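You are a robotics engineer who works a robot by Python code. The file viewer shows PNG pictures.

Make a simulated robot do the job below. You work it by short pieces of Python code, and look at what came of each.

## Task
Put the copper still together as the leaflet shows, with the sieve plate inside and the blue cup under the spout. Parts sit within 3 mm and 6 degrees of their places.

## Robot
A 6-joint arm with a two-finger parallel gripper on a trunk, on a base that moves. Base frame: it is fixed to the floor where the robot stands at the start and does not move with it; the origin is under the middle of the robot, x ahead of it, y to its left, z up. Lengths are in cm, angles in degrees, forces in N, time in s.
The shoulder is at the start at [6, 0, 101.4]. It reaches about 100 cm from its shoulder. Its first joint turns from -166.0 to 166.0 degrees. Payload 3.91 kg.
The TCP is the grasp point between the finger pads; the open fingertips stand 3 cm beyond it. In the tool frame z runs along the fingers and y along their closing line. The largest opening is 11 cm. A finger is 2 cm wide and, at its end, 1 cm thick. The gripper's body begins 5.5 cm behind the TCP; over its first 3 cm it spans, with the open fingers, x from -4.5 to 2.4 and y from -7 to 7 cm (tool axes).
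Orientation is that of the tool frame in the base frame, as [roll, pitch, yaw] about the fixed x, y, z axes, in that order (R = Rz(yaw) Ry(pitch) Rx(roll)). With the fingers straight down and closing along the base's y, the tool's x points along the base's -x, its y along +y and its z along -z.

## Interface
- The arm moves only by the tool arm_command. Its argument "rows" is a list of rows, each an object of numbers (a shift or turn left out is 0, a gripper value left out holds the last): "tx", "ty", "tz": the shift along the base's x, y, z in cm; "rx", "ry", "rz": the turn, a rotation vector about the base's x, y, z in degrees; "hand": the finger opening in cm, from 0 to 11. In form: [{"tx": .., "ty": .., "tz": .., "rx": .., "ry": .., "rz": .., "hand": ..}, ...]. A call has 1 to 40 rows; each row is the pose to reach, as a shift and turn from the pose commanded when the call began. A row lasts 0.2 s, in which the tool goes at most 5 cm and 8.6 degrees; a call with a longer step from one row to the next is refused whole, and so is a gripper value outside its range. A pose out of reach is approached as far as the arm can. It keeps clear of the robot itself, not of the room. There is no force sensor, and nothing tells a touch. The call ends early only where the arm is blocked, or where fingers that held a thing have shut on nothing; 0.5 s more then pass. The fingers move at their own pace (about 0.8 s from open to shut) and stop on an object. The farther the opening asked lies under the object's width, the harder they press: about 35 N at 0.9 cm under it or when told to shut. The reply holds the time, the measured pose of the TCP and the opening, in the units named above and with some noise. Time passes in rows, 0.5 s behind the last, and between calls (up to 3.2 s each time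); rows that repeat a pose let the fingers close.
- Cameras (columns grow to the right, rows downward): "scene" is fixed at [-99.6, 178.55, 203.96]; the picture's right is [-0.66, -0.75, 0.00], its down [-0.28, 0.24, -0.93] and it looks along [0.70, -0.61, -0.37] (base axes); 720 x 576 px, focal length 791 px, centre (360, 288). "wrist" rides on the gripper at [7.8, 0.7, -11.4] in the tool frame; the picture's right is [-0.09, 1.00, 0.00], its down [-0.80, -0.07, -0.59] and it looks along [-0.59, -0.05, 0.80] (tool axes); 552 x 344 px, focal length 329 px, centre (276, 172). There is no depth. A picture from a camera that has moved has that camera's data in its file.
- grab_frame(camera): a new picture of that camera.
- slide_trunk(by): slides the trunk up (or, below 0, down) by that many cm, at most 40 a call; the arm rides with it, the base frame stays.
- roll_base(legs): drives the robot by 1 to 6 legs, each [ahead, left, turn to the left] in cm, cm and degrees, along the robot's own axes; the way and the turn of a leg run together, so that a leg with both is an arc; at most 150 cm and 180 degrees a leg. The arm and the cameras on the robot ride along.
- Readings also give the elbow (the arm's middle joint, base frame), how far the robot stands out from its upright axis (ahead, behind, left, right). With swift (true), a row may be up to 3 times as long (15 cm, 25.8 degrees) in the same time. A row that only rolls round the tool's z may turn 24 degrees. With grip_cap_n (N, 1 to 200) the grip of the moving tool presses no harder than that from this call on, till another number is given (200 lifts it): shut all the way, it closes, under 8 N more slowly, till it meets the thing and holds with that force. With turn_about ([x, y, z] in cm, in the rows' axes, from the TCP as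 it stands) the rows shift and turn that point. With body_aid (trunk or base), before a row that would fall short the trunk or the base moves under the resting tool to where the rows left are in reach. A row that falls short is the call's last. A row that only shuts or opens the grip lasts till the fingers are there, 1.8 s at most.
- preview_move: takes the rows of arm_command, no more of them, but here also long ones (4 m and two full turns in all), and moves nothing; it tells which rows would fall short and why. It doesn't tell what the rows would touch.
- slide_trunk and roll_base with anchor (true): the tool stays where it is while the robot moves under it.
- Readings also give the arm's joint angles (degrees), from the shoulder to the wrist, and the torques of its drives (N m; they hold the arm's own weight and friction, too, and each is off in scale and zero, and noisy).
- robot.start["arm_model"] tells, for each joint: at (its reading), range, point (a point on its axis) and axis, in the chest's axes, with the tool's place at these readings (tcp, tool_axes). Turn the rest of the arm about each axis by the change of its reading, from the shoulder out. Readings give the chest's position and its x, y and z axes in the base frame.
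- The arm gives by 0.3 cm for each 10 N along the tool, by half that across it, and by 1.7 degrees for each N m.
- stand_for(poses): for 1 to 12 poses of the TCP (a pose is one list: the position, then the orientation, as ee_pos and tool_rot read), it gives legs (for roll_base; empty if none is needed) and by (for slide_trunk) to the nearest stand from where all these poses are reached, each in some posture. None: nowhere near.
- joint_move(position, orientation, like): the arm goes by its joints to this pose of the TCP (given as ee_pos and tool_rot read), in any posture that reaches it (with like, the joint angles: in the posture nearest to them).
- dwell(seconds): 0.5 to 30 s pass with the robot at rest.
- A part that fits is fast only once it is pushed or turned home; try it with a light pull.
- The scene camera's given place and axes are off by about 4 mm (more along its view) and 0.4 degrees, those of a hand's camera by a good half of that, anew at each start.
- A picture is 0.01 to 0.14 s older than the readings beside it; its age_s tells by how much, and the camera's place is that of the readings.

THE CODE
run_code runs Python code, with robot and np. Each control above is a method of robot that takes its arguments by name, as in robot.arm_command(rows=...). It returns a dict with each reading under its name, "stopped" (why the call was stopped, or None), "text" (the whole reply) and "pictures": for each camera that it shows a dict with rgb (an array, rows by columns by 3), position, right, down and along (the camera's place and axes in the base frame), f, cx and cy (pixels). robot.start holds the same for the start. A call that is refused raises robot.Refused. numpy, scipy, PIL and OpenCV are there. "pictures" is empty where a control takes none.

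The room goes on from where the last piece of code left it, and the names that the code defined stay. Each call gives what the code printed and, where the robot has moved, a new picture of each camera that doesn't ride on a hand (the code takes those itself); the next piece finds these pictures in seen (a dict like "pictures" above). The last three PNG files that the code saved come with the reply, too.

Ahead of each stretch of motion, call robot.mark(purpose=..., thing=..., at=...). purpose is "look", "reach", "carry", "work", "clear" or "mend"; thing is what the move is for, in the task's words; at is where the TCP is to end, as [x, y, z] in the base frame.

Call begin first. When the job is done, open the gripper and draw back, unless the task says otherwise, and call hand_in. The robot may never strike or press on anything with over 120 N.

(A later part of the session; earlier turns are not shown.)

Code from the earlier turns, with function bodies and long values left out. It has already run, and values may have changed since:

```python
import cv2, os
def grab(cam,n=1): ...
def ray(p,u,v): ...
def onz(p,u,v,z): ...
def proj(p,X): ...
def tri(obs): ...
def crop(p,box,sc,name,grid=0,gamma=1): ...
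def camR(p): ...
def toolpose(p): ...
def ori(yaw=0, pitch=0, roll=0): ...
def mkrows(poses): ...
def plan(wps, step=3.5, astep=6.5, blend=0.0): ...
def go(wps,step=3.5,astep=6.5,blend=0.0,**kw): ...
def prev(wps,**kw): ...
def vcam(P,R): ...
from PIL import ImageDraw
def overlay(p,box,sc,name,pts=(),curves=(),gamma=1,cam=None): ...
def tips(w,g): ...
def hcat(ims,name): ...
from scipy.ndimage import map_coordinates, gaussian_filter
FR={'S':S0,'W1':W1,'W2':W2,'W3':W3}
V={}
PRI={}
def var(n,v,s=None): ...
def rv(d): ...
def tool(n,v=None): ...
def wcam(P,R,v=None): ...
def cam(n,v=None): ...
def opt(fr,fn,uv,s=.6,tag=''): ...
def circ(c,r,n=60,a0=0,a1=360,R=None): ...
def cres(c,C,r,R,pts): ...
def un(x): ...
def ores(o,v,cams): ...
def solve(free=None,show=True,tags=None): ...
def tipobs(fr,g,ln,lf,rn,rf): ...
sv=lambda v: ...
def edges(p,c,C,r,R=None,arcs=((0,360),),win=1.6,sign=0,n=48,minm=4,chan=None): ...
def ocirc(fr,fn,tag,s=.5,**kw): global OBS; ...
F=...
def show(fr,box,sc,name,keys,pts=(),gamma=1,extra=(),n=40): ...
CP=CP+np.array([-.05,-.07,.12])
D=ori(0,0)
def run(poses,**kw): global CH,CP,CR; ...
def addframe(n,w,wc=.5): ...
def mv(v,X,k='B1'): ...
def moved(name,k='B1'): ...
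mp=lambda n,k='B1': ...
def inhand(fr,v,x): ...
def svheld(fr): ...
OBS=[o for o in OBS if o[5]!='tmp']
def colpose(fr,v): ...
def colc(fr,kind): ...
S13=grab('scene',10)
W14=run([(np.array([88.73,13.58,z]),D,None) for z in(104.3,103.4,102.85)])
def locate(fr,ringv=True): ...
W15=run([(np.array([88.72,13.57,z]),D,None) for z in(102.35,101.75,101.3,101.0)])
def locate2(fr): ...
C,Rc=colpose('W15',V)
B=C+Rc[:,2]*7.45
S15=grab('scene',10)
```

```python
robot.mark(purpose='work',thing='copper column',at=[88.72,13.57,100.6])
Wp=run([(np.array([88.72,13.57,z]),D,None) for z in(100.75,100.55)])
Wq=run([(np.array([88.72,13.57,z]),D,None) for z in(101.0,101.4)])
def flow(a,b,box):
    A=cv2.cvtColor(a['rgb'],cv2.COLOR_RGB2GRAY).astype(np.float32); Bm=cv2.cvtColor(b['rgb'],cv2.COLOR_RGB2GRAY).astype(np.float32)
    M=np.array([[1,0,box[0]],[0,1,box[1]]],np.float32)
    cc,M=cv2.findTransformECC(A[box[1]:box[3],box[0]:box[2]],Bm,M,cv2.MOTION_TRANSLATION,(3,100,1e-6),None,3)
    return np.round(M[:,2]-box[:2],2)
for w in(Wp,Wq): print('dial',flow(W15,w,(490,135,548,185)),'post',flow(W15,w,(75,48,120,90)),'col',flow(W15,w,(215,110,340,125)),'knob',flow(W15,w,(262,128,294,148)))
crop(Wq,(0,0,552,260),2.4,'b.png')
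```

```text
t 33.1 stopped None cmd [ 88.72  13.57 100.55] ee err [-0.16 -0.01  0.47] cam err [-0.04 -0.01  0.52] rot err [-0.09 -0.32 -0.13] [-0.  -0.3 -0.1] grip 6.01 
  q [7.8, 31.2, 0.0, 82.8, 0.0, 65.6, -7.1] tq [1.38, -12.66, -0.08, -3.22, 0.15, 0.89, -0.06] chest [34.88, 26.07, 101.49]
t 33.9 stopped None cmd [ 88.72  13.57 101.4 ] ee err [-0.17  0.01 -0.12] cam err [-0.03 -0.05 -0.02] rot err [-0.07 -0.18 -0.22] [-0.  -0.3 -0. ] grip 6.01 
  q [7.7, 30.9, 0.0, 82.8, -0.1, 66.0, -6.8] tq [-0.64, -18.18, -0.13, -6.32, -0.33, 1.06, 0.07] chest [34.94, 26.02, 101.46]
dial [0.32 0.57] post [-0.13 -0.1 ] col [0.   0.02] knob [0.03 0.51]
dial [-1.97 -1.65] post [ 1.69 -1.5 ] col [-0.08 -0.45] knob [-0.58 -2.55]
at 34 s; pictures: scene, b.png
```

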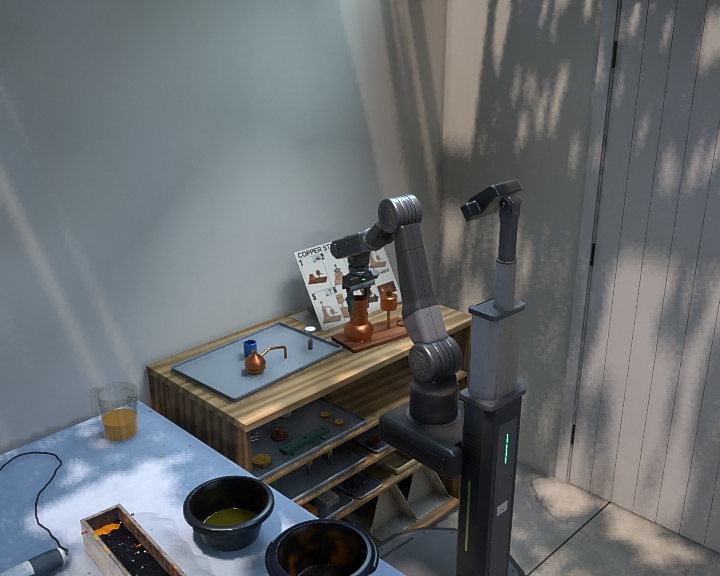

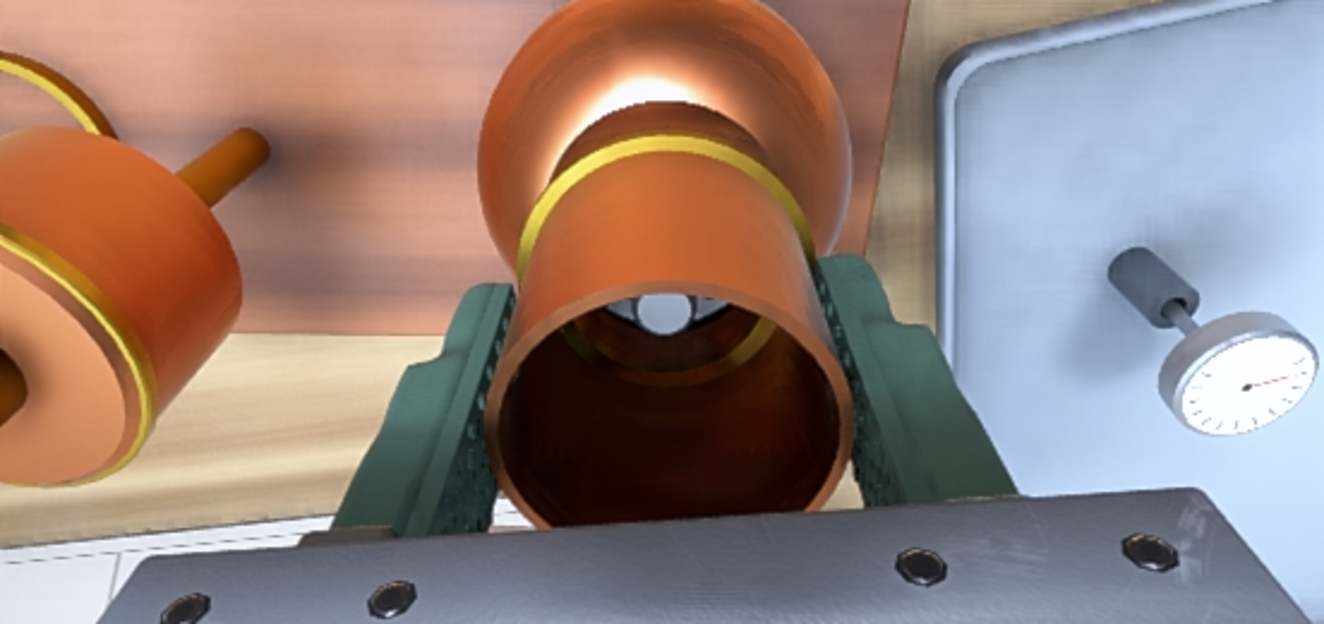

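```python
robot.mark(purpose='work',thing='copper column',at=[88.79,13.5,100.85])
Wp=run([(np.array([88.79,13.5,z]),D,None) for z in(101.1,100.85)])
robot.mark(purpose='clear',thing='copper column',at=[88.8,13.5,108])
W16=run([(CP.copy(),D,8.5)]+plan([([88.79,13.5,108],D,8.5)],step=3.2)); addframe('W16',W16,.2); PRI['fW16']=PRI['fW13']
var('colp',[88.83,13.52,102.35]); F['cpi']=lambda v:(v['colp'],v['colr'][0]); F['cpo']=lambda v:(v['colp'],v['colr'][1]); F['cpm']=lambda v:(v['colp']-[0,0,v['col'][2]-v['collar'][0]],v['colr'][1])
for it in range(2):
    ocirc('W16',F['cpi'],'cpi',sign=1,arcs=[(-140,140)],chan=[.6,.4,0],win=2.5)
    ocirc('W16',F['cpm'],'cpm',sign=1,arcs=[(120,250)],chan=[0,1,-1],win=2.5)
    ocirc('W16',F['socki1'],'socki',sign=1,chan=[.3,.7,0],win=2.5); ocirc('W16',F['socko1'],'socko',sign=-1,chan=[0,1,-1],win=2.5)
    ocirc('W16',F['ringi1'],'ringi',sign=1,arcs=[(150,290)],chan=[0,1,-.5],win=2.2)
    ocirc('W16',F['dialw'],'dialw',sign=-1,win=2.5,arcs=[(30,200)])
    solve(free=['fW16','colp','B1','sock'],tags=['W16'],show=it==1)
print(mv(V,V['sock']))
show('W16',(0,0,552,260),2.8,'b.png',['cpi','cpm','ringi1','dialw','socki1'])
```

```text
t 34.5 stopped None cmd [ 88.79  13.5  100.85] ee err [-0.29  0.18  0.11] cam err [-0.08  0.13  0.19] rot err [-0.02 -0.15 -0.1 ] [ 0.1 -0.2  0.1] grip 6.01 
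  q [7.8, 31.3, 0.0, 82.8, 0.0, 65.8, -7.0] tq [-0.44, -15.45, -0.15, -4.67, -0.17, 0.73, 0.1] chest [34.89, 26.05, 101.48]
t 36.5 stopped None cmd [ 88.79  13.5  108.  ] ee err [-0.15  0.08 -0.07] cam err [-0.1   0.02 -0.04] rot err [-0.06 -0.04 -0.12] [ 0.  -0.  -0.1] grip 8.45 
  q [7.8, 27.2, 0.0, 76.7, 0.0, 76.1, -7.0] tq [1.06, -16.11, 0.06, -7.53, -0.97, -0.04, 0.03] chest [34.89, 26.06, 101.47]
sock [ 94.26  -0.51 102.26] +- [0.01 0.01 0.02]
B1 [88.83 13.52 -9.83] +- [0.   0.   0.03]
fW16 [ 0.02  0.04  0.04  0.03 -0.02  0.02] +- [0.02 0.02 0.02 0.05 0.05 0.04]
colp [ 88.82  13.59 102.3 ] +- [0.02 0.02 0.05]
rms [('W16', 'cpi', 0.35), ('W16', 'cpm', 0.21), ('W16', 'socki', 0.17), ('W16', 'socko', 0.47), ('W16', 'ringi', 0.42), ('W16', 'dialw', 0.18)]
[ 87.52   0.57 102.26]
at 36 s; pictures: scene, b.png
```

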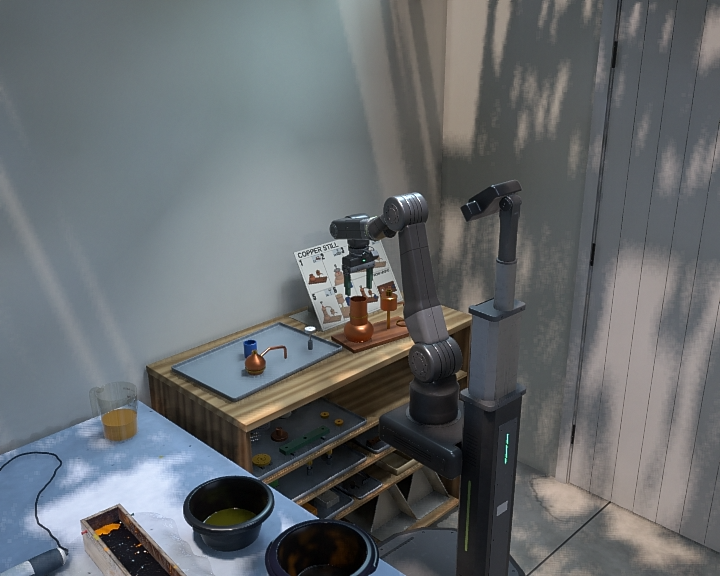

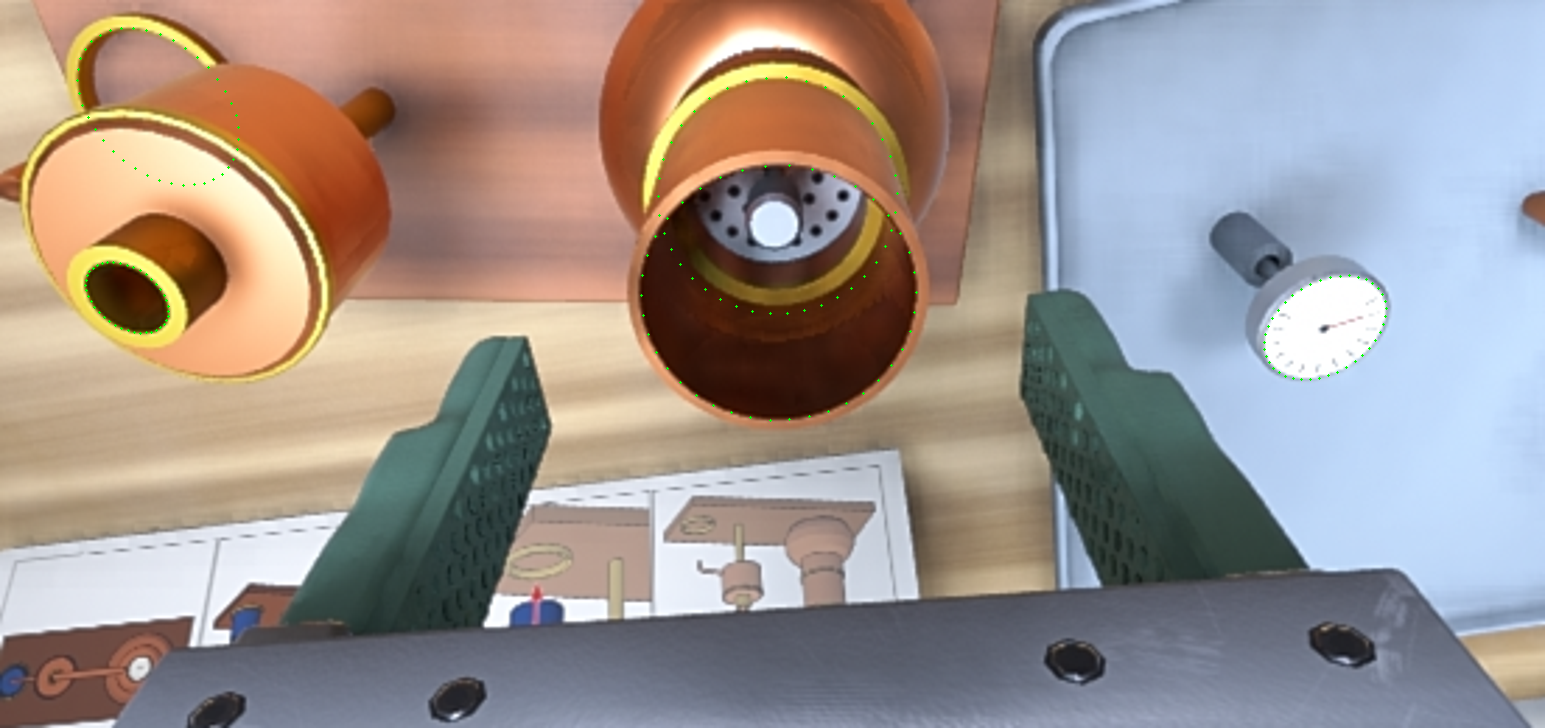

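```python
robot.mark(purpose='reach',thing='helmet with its pipe',at=[93.47,53.6,90.6])
prev([([92,38.5,103],ori(72),9.5),([93.47,53.6,99],ori(86),9.5),([93.47,53.6,90.5],ori(86),9.5)])
W17=go([([92,38.5,103],ori(72),9.5)],astep=8); addframe('W17',W17,.15); PRI['fW17']=PRI['fW13']
show('W17',(100,0,460,240),4,'a.png',['hi','ho'])
```

```text
every row is in reach
t 38.9 stopped None cmd [ 92.   38.5 103. ] ee err [-0.38  0.24 -0.09] cam err [-0.15  0.28 -0.01] rot err [-0.36  0.08  0.3 ] [-0.22 -0.03  0.3 ] grip 9.47 
  q [-20.3, 33.7, 0.0, 75.4, -0.2, 71.0, -51.2] tq [1.02, -18.32, 0.05, -7.54, -1.0, 0.05, 0.02] chest [34.89, 26.12, 101.34]
at 39 s; pictures: scene, a.png
```

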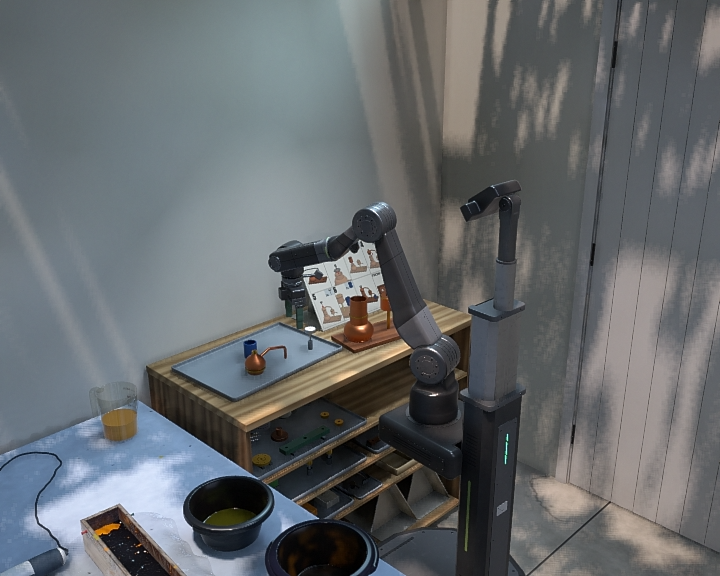

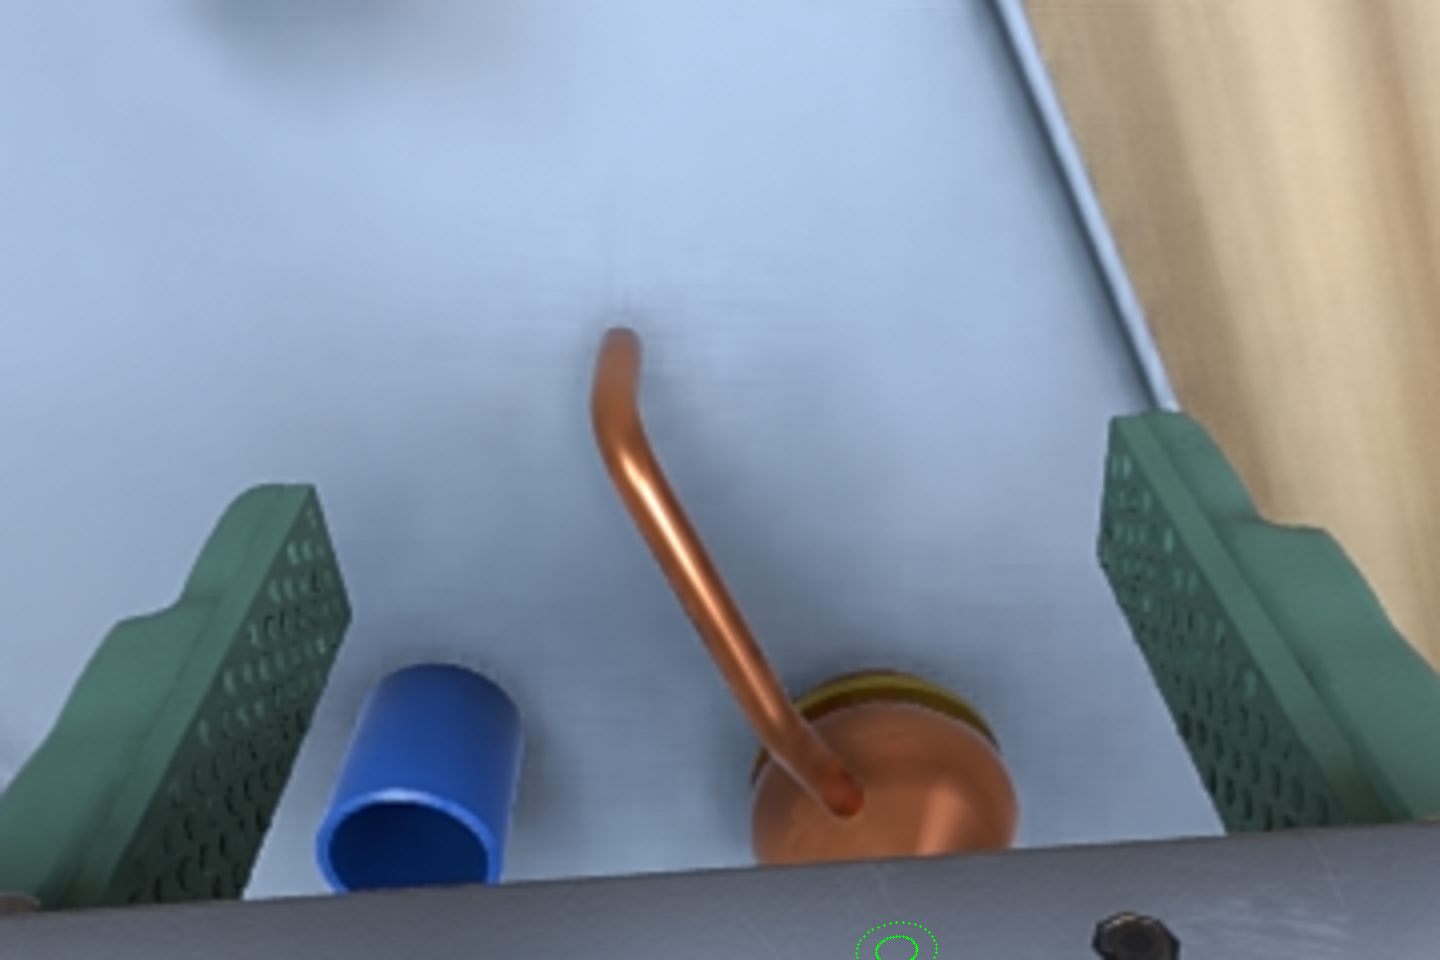

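```python
from scipy.interpolate import CubicSpline
print('end',tri([(cam('W10'),220+122/6.5,478/6.5),(cam('W17'),100+620/4,349/4),(cam('S'),285.6,357.6)]))
print('knee',tri([(cam('W10'),220+690/6.5,535/6.5),(cam('S'),269.8,348.3)]))
print('bend',tri([(cam('W10'),220+165/6.5,585/6.5),(cam('S'),283.3,346.9)]))
print('root',tri([(cam('W10'),220+970/6.5,443/6.5),(cam('W17'),100+843/4,795/4)]))
ocirc('W17',F['cupi'],'cupi',sign=1,win=3,chan=[-.5,0,1],arcs=[(150,340)])
solve(free=['fW17'],tags=['W17'])
```

```text
end (array([94.77, 40.7 , 86.71]), [array([ 0.5, -0.1]), array([-0.3, -0. ]), array([ 0.1, -0. ])])
knee (array([93.88, 47.55, 92.67]), [array([-0.9, -0.9]), array([-0.3, -0.1])])
bend (array([94.66, 41.58, 90.95]), [array([-0.2, -0.1]), array([-0.1, -0. ])])
root (array([93.64, 50.91, 91.27]), [array([-0.3, -1. ]), array([-0.6,  0.5])])
fW17 [ 0.08 -0.09 -0.01 -0.03 -0.02 -0.05] +- [0.04 0.04 0.04 0.07 0.07 0.08]
rms [('W17', 'cupi', 0.2)]
at 39 s; pictures: none, as the robot has not moved
```

```python
HH=7.5
var('hp',[-84.25,0,0],[10,.05,.3])  # heading, roll about pipe dir, pitch
var('pipe',[2.7,5.0,6.05,6.42,12.1,4.7,13.0,3.8,13.0,.5,.5],[.01]+[.5]*10)
ZK=np.array([1.7,2.5,3.3,4.1,4.9,5.7,6.5]); var('bulb',[2.95,3.25,3.35,3.15,2.55,1.7,1.0],[.3]*7); var('hcol',[1.7,3.28],[.2,.05])
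def hpose0(v):
    R=rv([0,0,v['hp'][0]])@rv([v['hp'][1],v['hp'][2],0]); return v['helm']-R[:,2]*HH,R
def nodes(v,pose):
    O,R=pose; n=v['pipe'][:10].reshape(5,2); return O+np.outer(n[:,0],R[:,0])+np.outer(n[:,1],R[:,2])
def rays(c,pts):
    d=c['along']+np.outer((pts[:,0]-c['cx'])/c['f'],c['right'])+np.outer((pts[:,1]-c['cy'])/c['f'],c['down']); return d/np.linalg.norm(d,axis=1)[:,None]
def snap(p,q,nr,chan,sign,win=2.5,minm=5,ok=None):
    g=p['rgb'].astype(float)@np.array(chan); s=np.arange(-win,win+.01,.1); out=[]
    for qi,ni in zip(q,nr):
        if not(3<qi[0]<g.shape[1]-3 and 3<qi[1]<g.shape[0]-3) or (ok and not ok(qi)): continue
        ti=np.array([ni[1],-ni[0]])
        samp=lambda o:np.mean([map_coordinates(g,[qi[1]+(s+o)*ni[1]+k*ti[1]-.5,qi[0]+(s+o)*ni[0]+k*ti[0]-.5],order=1) for k in(-.7,0,.7)],0)
        d=samp(.6)-samp(-.6); d=np.abs(d) if sign==0 else d*sign; i=np.argmax(d)
        if 0<i<len(s)-1 and d[i]>minm:
            k=np.abs(s-s[i])<.8; w=np.clip(d[k]-.6*d[i],0,None); out.append(qi+ni*(s[k]@w/w.sum()))
    return np.array(out)
EP={}
def addg(fr,tag,fn,pts,s=.5):
    global OBS
    OBS=[o for o in OBS if not(o[1]==fr and o[5]==tag)]; EP[fr,tag]=pts
    if len(pts)>=2: OBS.append(('g',fr,fn,pts,s*max(1,np.sqrt(len(pts)/8)),tag))
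    else: print('no edges',fr,tag)
def opipe(fr,pf,i,u0=.15,u1=.85,n=8,chan=(0,.3,.7),sign=1,win=2.5,ok=None):
    c=cam(fr); N=nodes(V,pf(V)); a,b=N[i],N[i+1]; X=a+np.outer(np.linspace(u0,u1,n),b-a)
    m=np.cross(b-a,a-c['position']); m/=np.linalg.norm(m); q=[];nr=[]
    t=proj(c,a+(b-a)*u1)-proj(c,a+(b-a)*u0); t/=np.linalg.norm(t); t=np.array([t[1],-t[0]])
    for s in(1,-1):
        e=proj(c,X+s*m*V['pipe'][10]); q+=list(e); nr+=[t*np.sign(t@(x-y)) for x,y in zip(e,proj(c,X))]
    pts=snap(FR[fr],q,nr,chan,sign,win,ok=ok)
    def fn(v,cams):
        c=cams[fr]; N=nodes(v,pf(v)); a,b=N[i],N[i+1]; d=rays(c,pts); m=np.cross(d,b-a); m/=np.linalg.norm(m,axis=1)[:,None]
        return (np.abs(m@(a-c['position']))-v['pipe'][10])*c['f']/(((a+b)/2-c['position'])@c['along'])
    addg(fr,'pipe%d'%i,fn,pts)
def bulbres(v,c,pose,pts):
    O,R=pose; o=R.T@(c['position']-O); d=rays(c,pts)@R; zs=np.linspace(1.7,6.5,97); r=CubicSpline(ZK,v['bulb'])(zs)
    X=o[None,None,:2]+d[:,None,:2]*((zs[None,:]-o[2])/d[:,2:3])[:,:,None]
    return (np.linalg.norm(X,axis=2)-r).min(1)
def obulb(fr,pf,arcs,chan=(0,.3,.7),sign=1,win=2.5,ok=None,step=8):
    c=cam(fr); pose=pf(V); q0=proj(c,pose[0]+pose[1][:,2]*3.3); q=[];nr=[]; sc=c['f']/((pose[0]-c['position'])@c['along'])
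    for a0,a1 in arcs:
        for a in np.radians(np.arange(a0,a1,step)):
            e=np.array([np.cos(a),np.sin(a)]); rr=np.linspace(1*sc,7*sc,300); res=bulbres(V,c,pose,q0+np.outer(rr,e)); q.append(q0+e*rr[np.argmax(res>0)]); nr.append(e)
    pts=snap(FR[fr],q,nr,chan,sign,win,ok=ok)
    addg(fr,'bulb',lambda v,cams:bulbres(v,cams[fr],pf(v),pts)*sc,pts,.7)
def hc(pf,z,r):
    def f(v):
        O,R=pf(v); return O+R[:,2]*(z(v) if callable(z) else z),r(v),R@rv([0,0,-np.degrees(np.arctan2(R[1,0],R[0,0]))])
    return f
opt('W10',lambda v:nodes(v,hpose0(v))[4],(220+122/6.5,478/6.5),1,'end');opt('W17',lambda v:nodes(v,hpose0(v))[4],(100+620/4,349/4),1,'end');opt('S',lambda v:nodes(v,hpose0(v))[4],(285.6,357.6),.7,'end')
for it in range(3):
    for i in(0,1,3):
        opipe('W10',hpose0,i,*((.35,.85) if i==0 else (.4,.9) if i==3 else (.12,.9)))
        if i: opipe('W17',hpose0,i,.2,.85)
        opipe('S',hpose0,i,.3,.8,n=5,win=1.2,chan=(0,0,1))
    obulb('W10',hpose0,[(-65,35),(70,145)],win=3.5)
    obulb('W17',hpose0,[(-30,20),(165,200)],win=3.5)
    obulb('S',hpose0,[(-25,15),(165,205)],win=1.5,chan=(0,0,1))
    solve(free=['hp','pipe','bulb','helm','fW10','fW17','cup','cupr','fW11','fW12'],show=it==2,tags=['W10','W17'])
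def showg(fr,box,sc,name,pf,extra=(),gamma=1):
    O,R=pf(V); N=nodes(V,(O,R)); cs=[np.concatenate([a+np.outer(np.linspace(0,1,8),b-a) for a,b in zip(N,N[1:])]),circ(O+R[:,2]*HH,V['helmr'][0],20,R=R),circ(O+R[:,2]*HH,V['helmr'][1],20,R=R),circ(O+R[:,2]*V['hcol'][0],V['hcol'][1],40,R=R)]
    im=overlay(FR[fr],box,sc,name,(),cs+list(extra),gamma,cam(fr)); d=ImageDraw.Draw(im)
    for (f,t),pts in EP.items():
        if f==fr and len(pts):
            for u,v in (pts-box[:2])*sc: d.ellipse([u-1.5,v-1.5,u+1.5,v+1.5],fill=(255,0,255))
    im.save(name); return im
showg('W10',(220,0,460,110),6.5,'a.png',hpose0); showg('W17',(200,60,400,240),5,'b.png',hpose0); showg('S',(235,335,300,385),16,'c.png',hpose0)
print(nodes(V,hpose0(V)))
```

```text
fW10 [-0.    0.05  0.01  0.01 -0.01  0.02] +- [0.02 0.03 0.02 0.06 0.06 0.05]
helm [93.46 53.6  93.79] +- [0.03 0.03 0.07]
cup [103.78  48.5   91.53] +- [0.02 0.02 0.03]
cupr [1.87 2.17] +- [0.01 0.02]
fW11 [ 0.02 -0.05  0.02 -0.02 -0.   -0.02] +- [0.01 0.01 0.02 0.06 0.06 0.07]
fW12 [ 0.02  0.04 -0.04  0.01 -0.    0.01] +- [0.03 0.03 0.04 0.07 0.07 0.07]
fW17 [ 0.1  -0.06 -0.   -0.02 -0.02 -0.05] +- [0.03 0.04 0.04 0.07 0.07 0.07]
hp [-83.82   0.    -0.06] +- [0.16 0.05 0.24]
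pipe [ 2.7   4.96  6.06  6.05 12.09  4.64 12.99  3.79 13.01  0.32  0.47] +- [0.01 0.12 0.18 0.07 0.49 0.16 0.06 0.5  0.05 0.17 0.01]
bulb [2.97 3.09 3.33 3.05 2.62 1.68 1.  ] +- [0.3  0.15 0.03 0.07 0.08 0.3  0.3 ]
rms [('W10', 'dial', 0.22), ('W10', 'leafL', 0.31), ('W10', 'coli', 0.25), ('W10', 'colo', 0.25), ('W10', 'cupo', 1.02), ('W10', 'hi', 0.14), ('W10', 'ho', 0.15), ('W10', 'cupi', 0.13), ('W17', 'cupi', 0.14), ('W10', 'end', 0.42), ('W17', 'end', 0.16), ('W10', 'pipe0', 0.08), ('W10', 'pipe1', 0.14), ('W17', 'pipe1', 0.16), ('W10', 'pipe3', 0.24), ('W17', 'pipe3', 0.17), ('W10', 'bulb', 0.31), ('W17', 'bulb', 0.38)]
[[93.75 50.92 91.26]
 [94.11 47.58 92.35]
 [94.76 41.58 90.95]
 [94.85 40.68 90.1 ]
 [94.86 40.66 86.63]]
at 39 s; pictures: a.png, b.png, c.png
```

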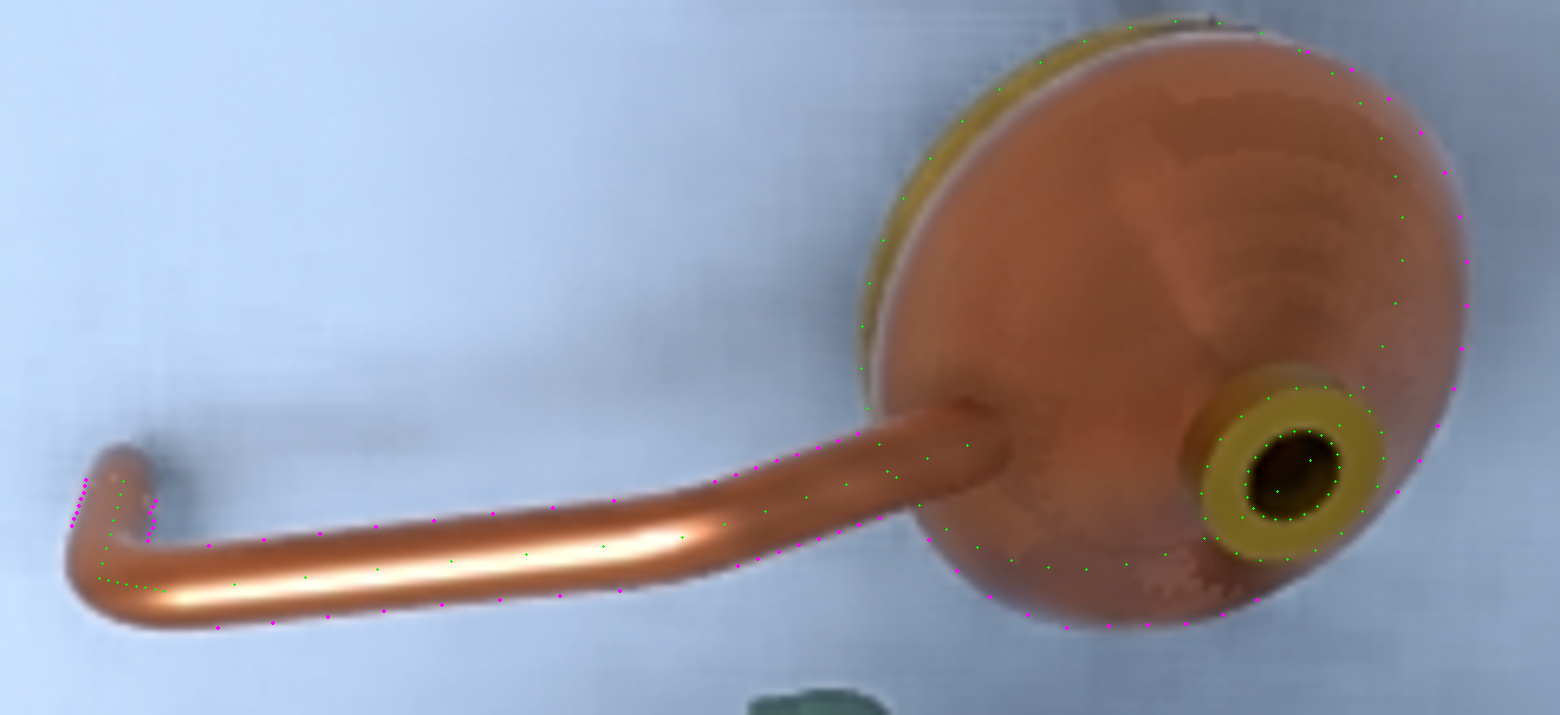

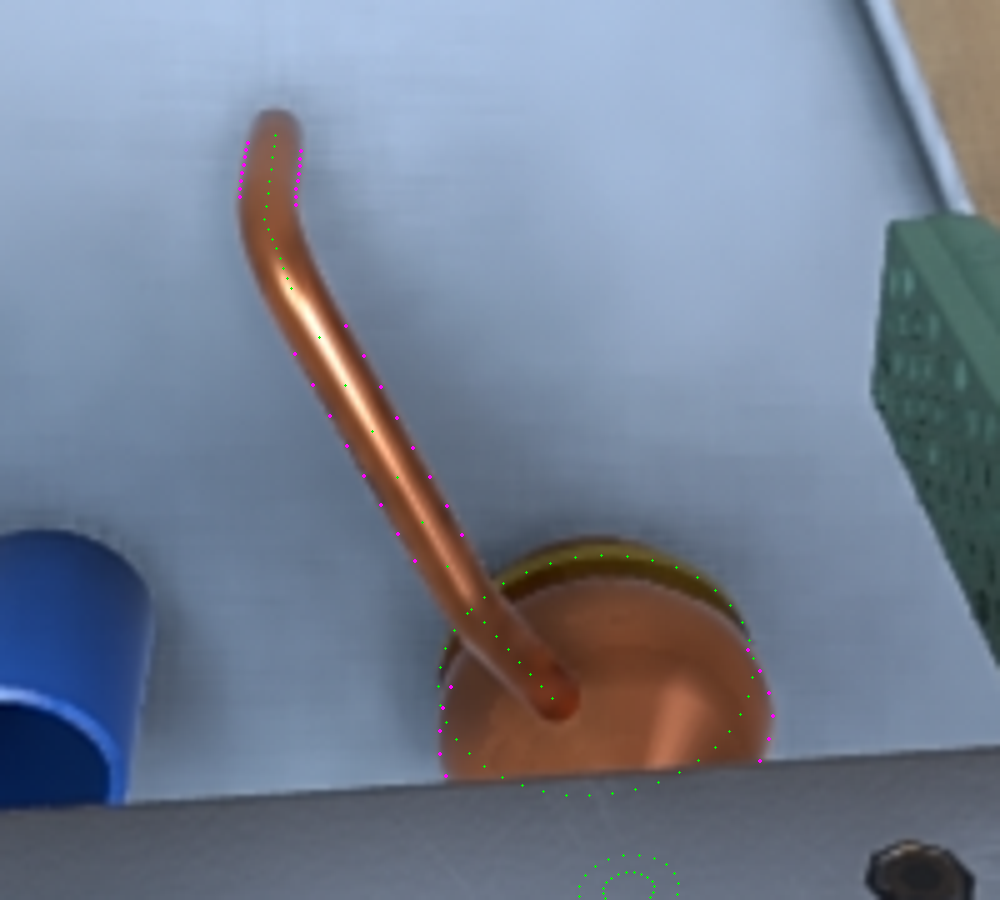

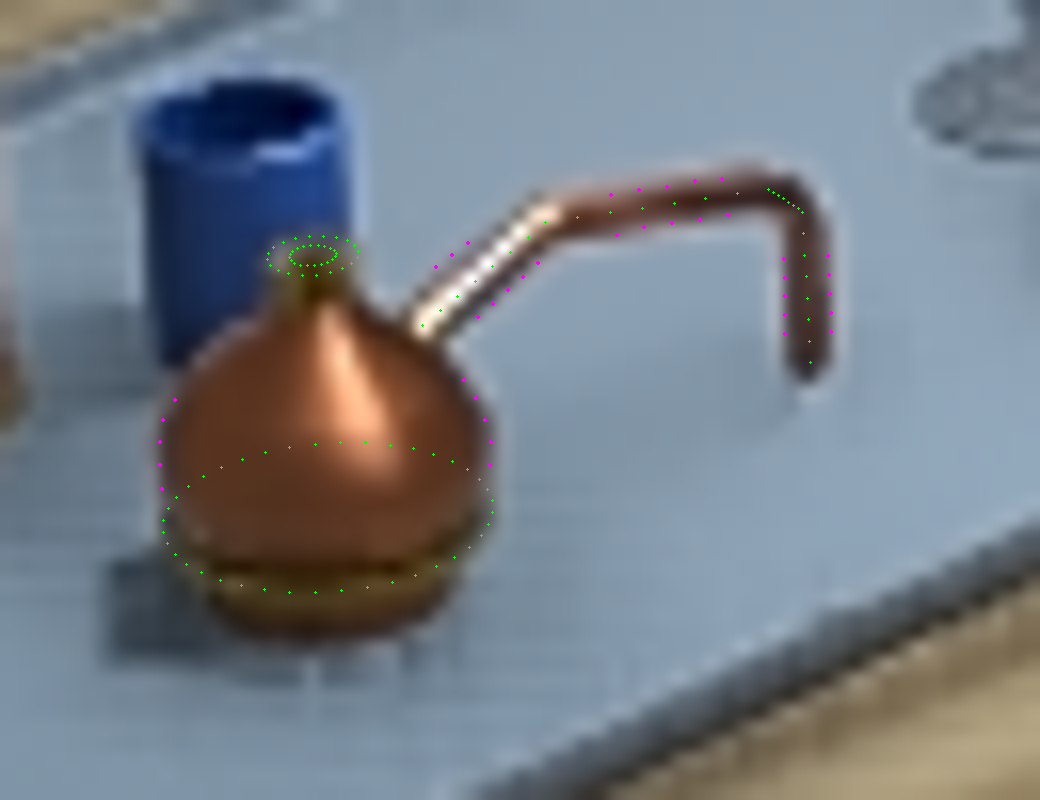

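```python
Rh=ori(96.2)
W18=go([([93.5,53.0,100.5],Rh,9.3),([93.46,53.6,97.3],Rh,9.3)],blend=.8,step=3.2); addframe('W18',W18,.15); PRI['fW18']=PRI['fW13']
for it in range(3):
    ocirc('W18',F['hi'],'hi',sign=1,win=3.5); ocirc('W18',F['ho'],'ho',sign=-1,chan=[0,1,-1],win=3.5)
    opipe('W18',hpose0,0,.35,.8,win=4)
    obulb('W18',hpose0,[(-20,60),(120,200)],win=4)
    ocirc('W18',F['cupi'],'cupi',sign=1,win=3.5,chan=[-.5,0,1])
    solve(free=['hp','pipe','bulb','helm','helmr','fW10','fW17','cup','cupr','fW11','fW12','fW18'],show=it==2,tags=['W18'])
print(tool('W18')[0]-CP,hpose0(V)[0])
showg('W18',(0,0,460,240),3.3,'a.png',hpose0,[circ(V['cup'],V['cupr'][0])])
```

```text
t 41.3 stopped None cmd [93.46 53.6  97.3 ] ee err [-0.09  0.33 -0.09] cam err [-0.11  0.37 -0.03] rot err [-0.05  0.16  0.09] [-0.01  0.1   0.1 ] grip 9.18 
  q [-33.3, 45.4, 0.0, 65.2, 0.1, 69.6, -62.3] tq [1.36, -22.99, -0.16, -7.02, -0.89, -0.03, 0.02] chest [34.92, 26.16, 101.38]
fW10 [-0.    0.04  0.01  0.02 -0.01  0.03] +- [0.02 0.02 0.02 0.06 0.06 0.05]
helm [93.44 53.59 93.82] +- [0.02 0.03 0.06]
helmr [0.46 0.89] +- [0.01 0.01]
cup [103.77  48.51  91.55] +- [0.02 0.02 0.03]
cupr [1.88 2.17] +- [0.01 0.02]
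fW11 [ 0.02 -0.05  0.02 -0.02 -0.   -0.03] +- [0.01 0.01 0.02 0.06 0.06 0.07]
fW12 [ 0.01  0.04 -0.03  0.01 -0.01  0.  ] +- [0.03 0.03 0.04 0.07 0.07 0.07]
fW17 [ 0.09 -0.04  0.01 -0.01 -0.02 -0.05] +- [0.03 0.04 0.04 0.07 0.07 0.07]
hp [-83.82  -0.    -0.03] +- [0.11 0.05 0.24]
pipe [ 2.7   4.96  6.04  6.05 12.09  4.65 12.97  3.79 12.99  0.33  0.47] +- [0.01 0.11 0.18 0.07 0.49 0.15 0.06 0.5  0.05 0.16 0.01]
bulb [2.97 3.05 3.34 3.04 2.63 1.69 1.  ] +- [0.3  0.17 0.02 0.06 0.07 0.29 0.3 ]
fW18 [ 0.11 -0.05 -0.01 -0.01 -0.01 -0.02] +- [0.02 0.02 0.03 0.07 0.07 0.06]
rms [('W18', 'hi', 0.19), ('W18', 'ho', 0.21), ('W18', 'pipe0', 0.17), ('W18', 'bulb', 0.37), ('W18', 'cupi', 0.14)]
[ 0.02  0.25 -0.06] [93.44 53.58 86.32]
at 41 s; pictures: scene, a.png
```

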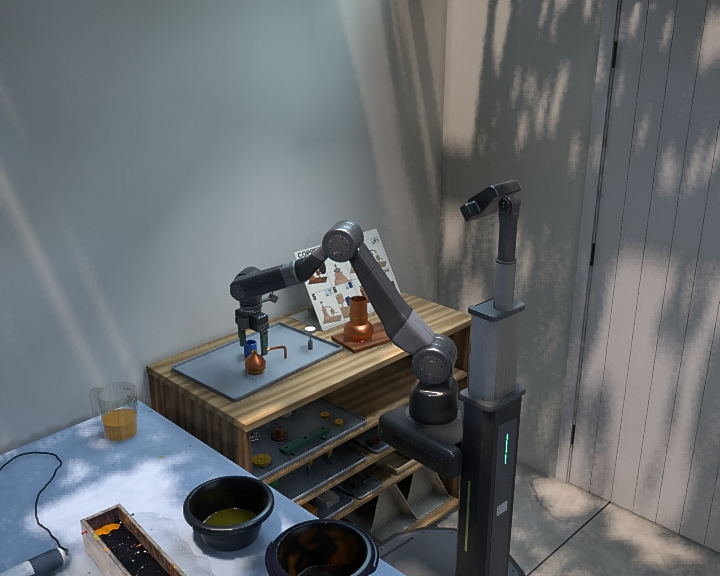

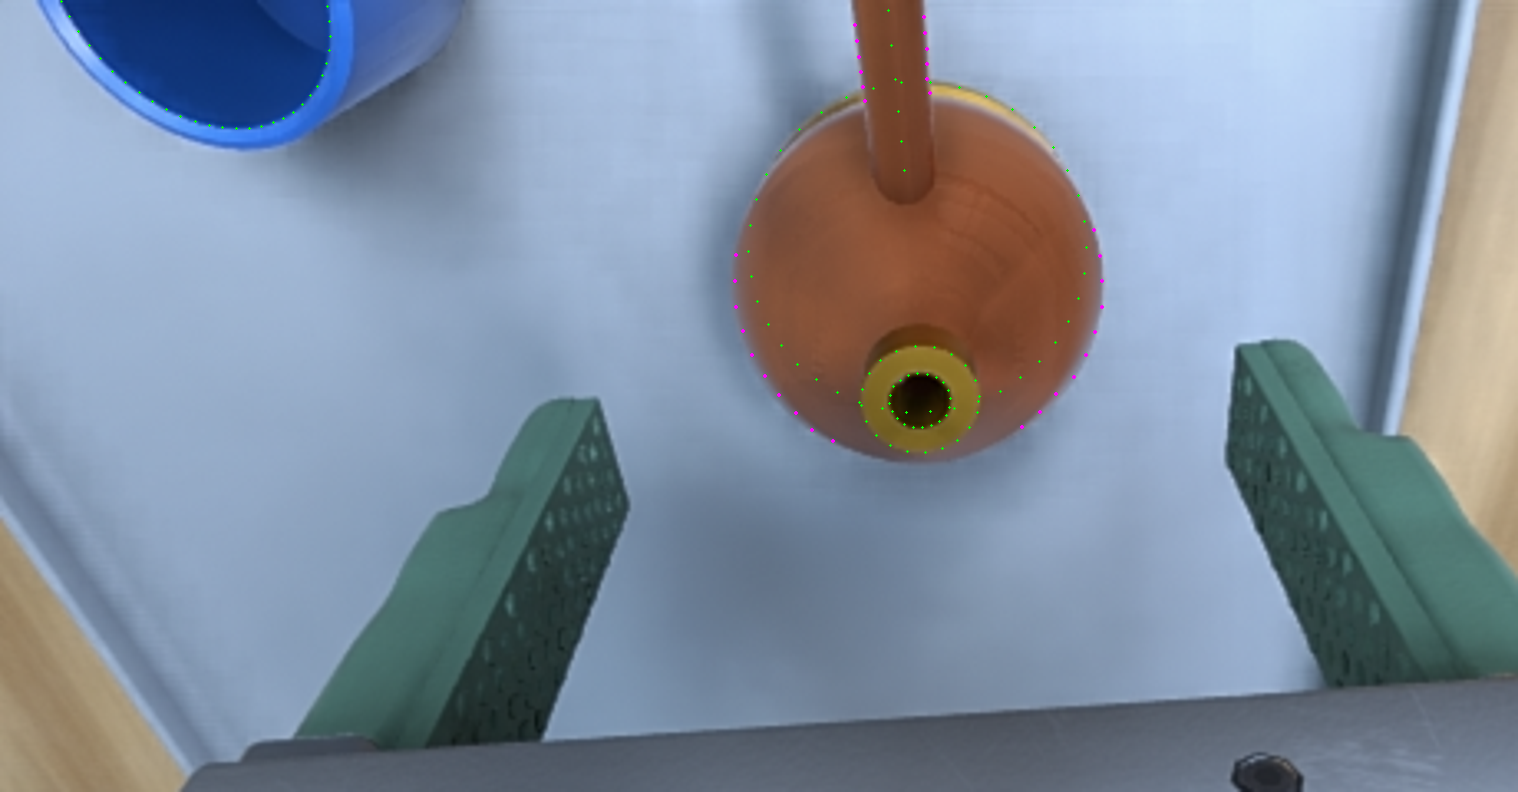

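```python
ps=plan([([93.44,53.39,90.5],Rh,8.6)],step=2.8)
ps.append((ps[-1][0],Rh,0))
W19=run(ps,grip_cap_n=35); addframe('W19',W19,.1); PRI['fW19']=PRI['fW13']
showg('W19',(100,0,460,240),4,'a.png',hpose0)
```

```text
t 43.6 stopped None cmd [93.44 53.39 90.5 ] ee err [-0.26  0.22 -0.04] cam err [-0.16  0.4  -0.02] rot err [0.04 0.09 0.02] [-0.01  0.1   0.1 ] grip 6.66 
  q [-33.2, 50.1, 0.0, 69.0, 0.1, 61.0, -62.5] tq [1.1, -23.84, -0.05, -6.89, -0.86, 0.08, 0.0] chest [34.92, 26.16, 101.38]
at 44 s; pictures: scene, a.png
```

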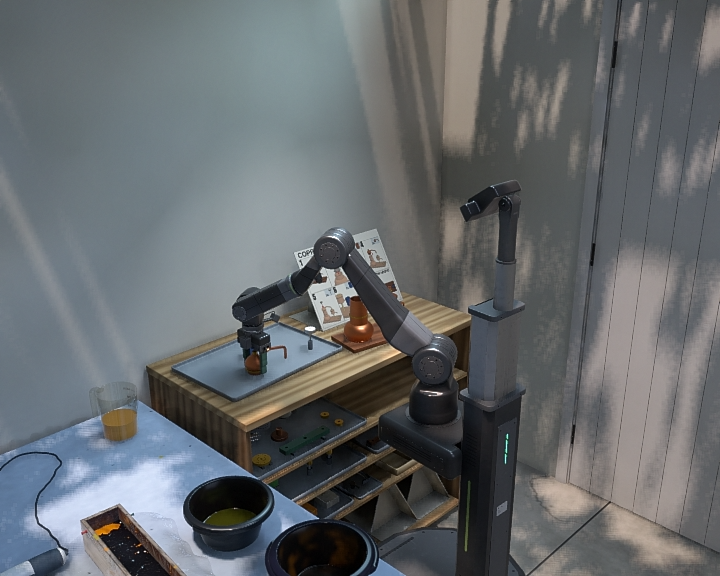

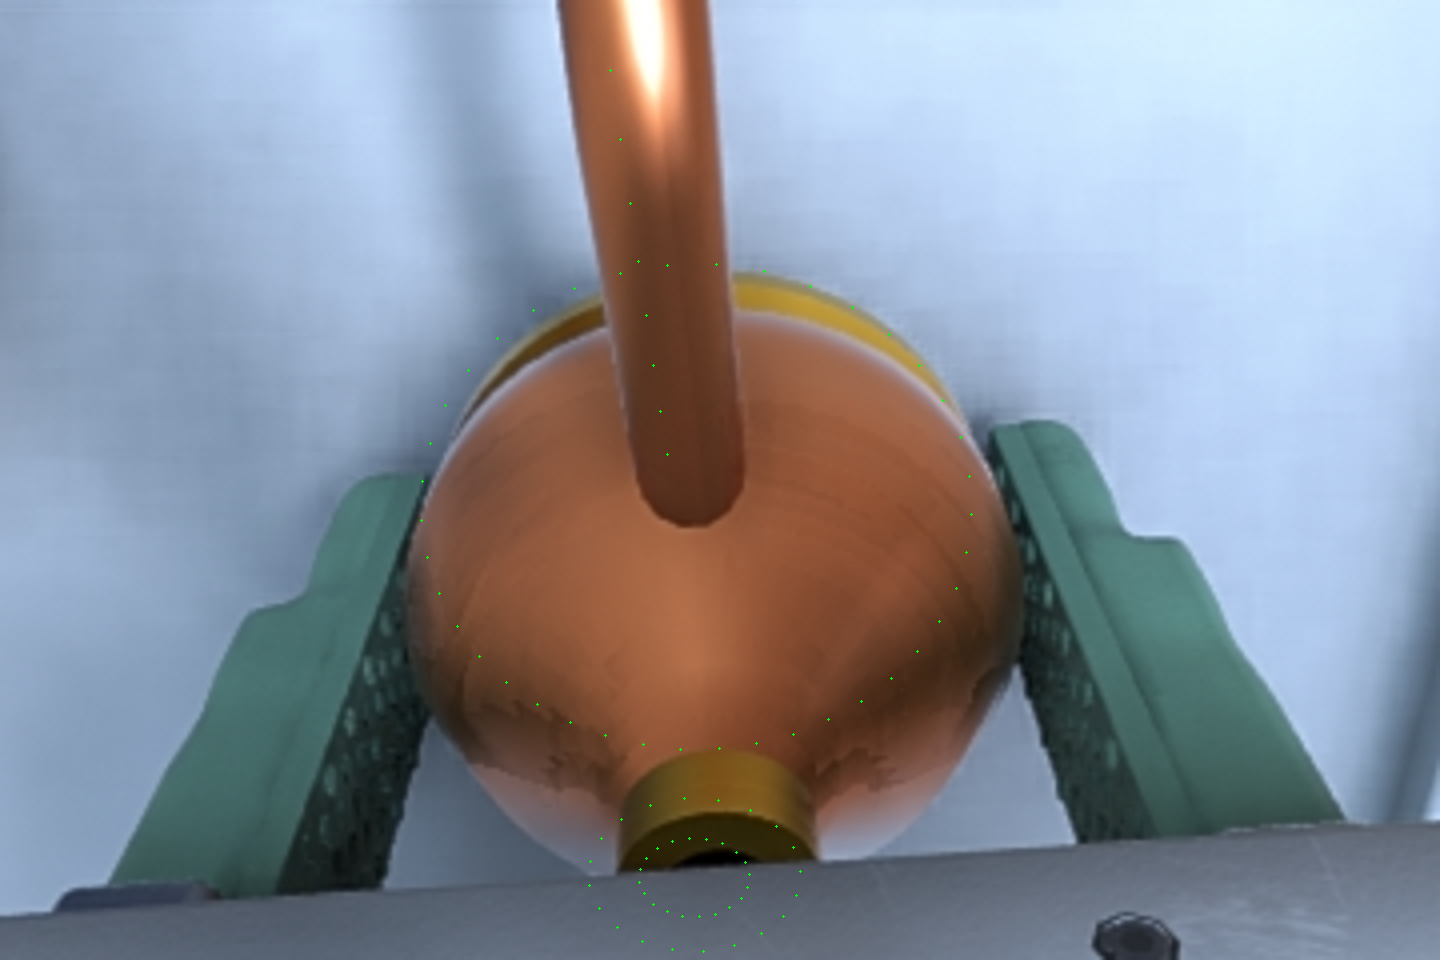

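```python
robot.mark(purpose='carry',thing='helmet with its pipe',at=[88.83,13.55,105.1])
sk=mv(V,V['sock']); az=np.degrees(np.arctan2(*(sk-V['colp'])[[1,0]])); print(az)
Rp=ori(az+180)
W20=go([([93.4,53.0,101],Rh,None),([91.3,37,110],ori(91),None),([88.83,13.6,109.3],Rp,None)],blend=1.0,step=3.6); addframe('W20',W20,.1); PRI['fW20']=PRI['fW13']
print('inhand shift',flow(W19,W20,(250,100,295,138)),flow(W19,W20,(256,183,302,210)))
S20=grab('scene',12); FR['S20']=S20
show('W20',(0,0,552,260),2.8,'a.png',['cpi','cpo','cpm','dialw'],[mv(V,V['bFL']),mv(V,V['bNL']),V['leafL']])
show('S20',(335,255,415,335),13,'b.png',['cpi','socko1'],n=16)
```

```text
-95.69512857393772
t 47.9 stopped None cmd [ 88.83  13.6  109.3 ] ee err [ 0.    0.24 -0.06] cam err [0.1  0.23 0.02] rot err [-0.16  0.02  0.22] [-0.2   0.02  0.3 ] grip 6.66 
  q [7.5, 26.6, 0.0, 75.2, -0.2, 78.2, -91.3] tq [1.28, -16.98, 0.13, -8.57, -1.05, 0.06, -0.01] chest [34.9, 26.07, 101.47]
inhand shift [0.51 0.28] [-0.6   0.13]
at 48 s; pictures: scene, a.png, b.png
```

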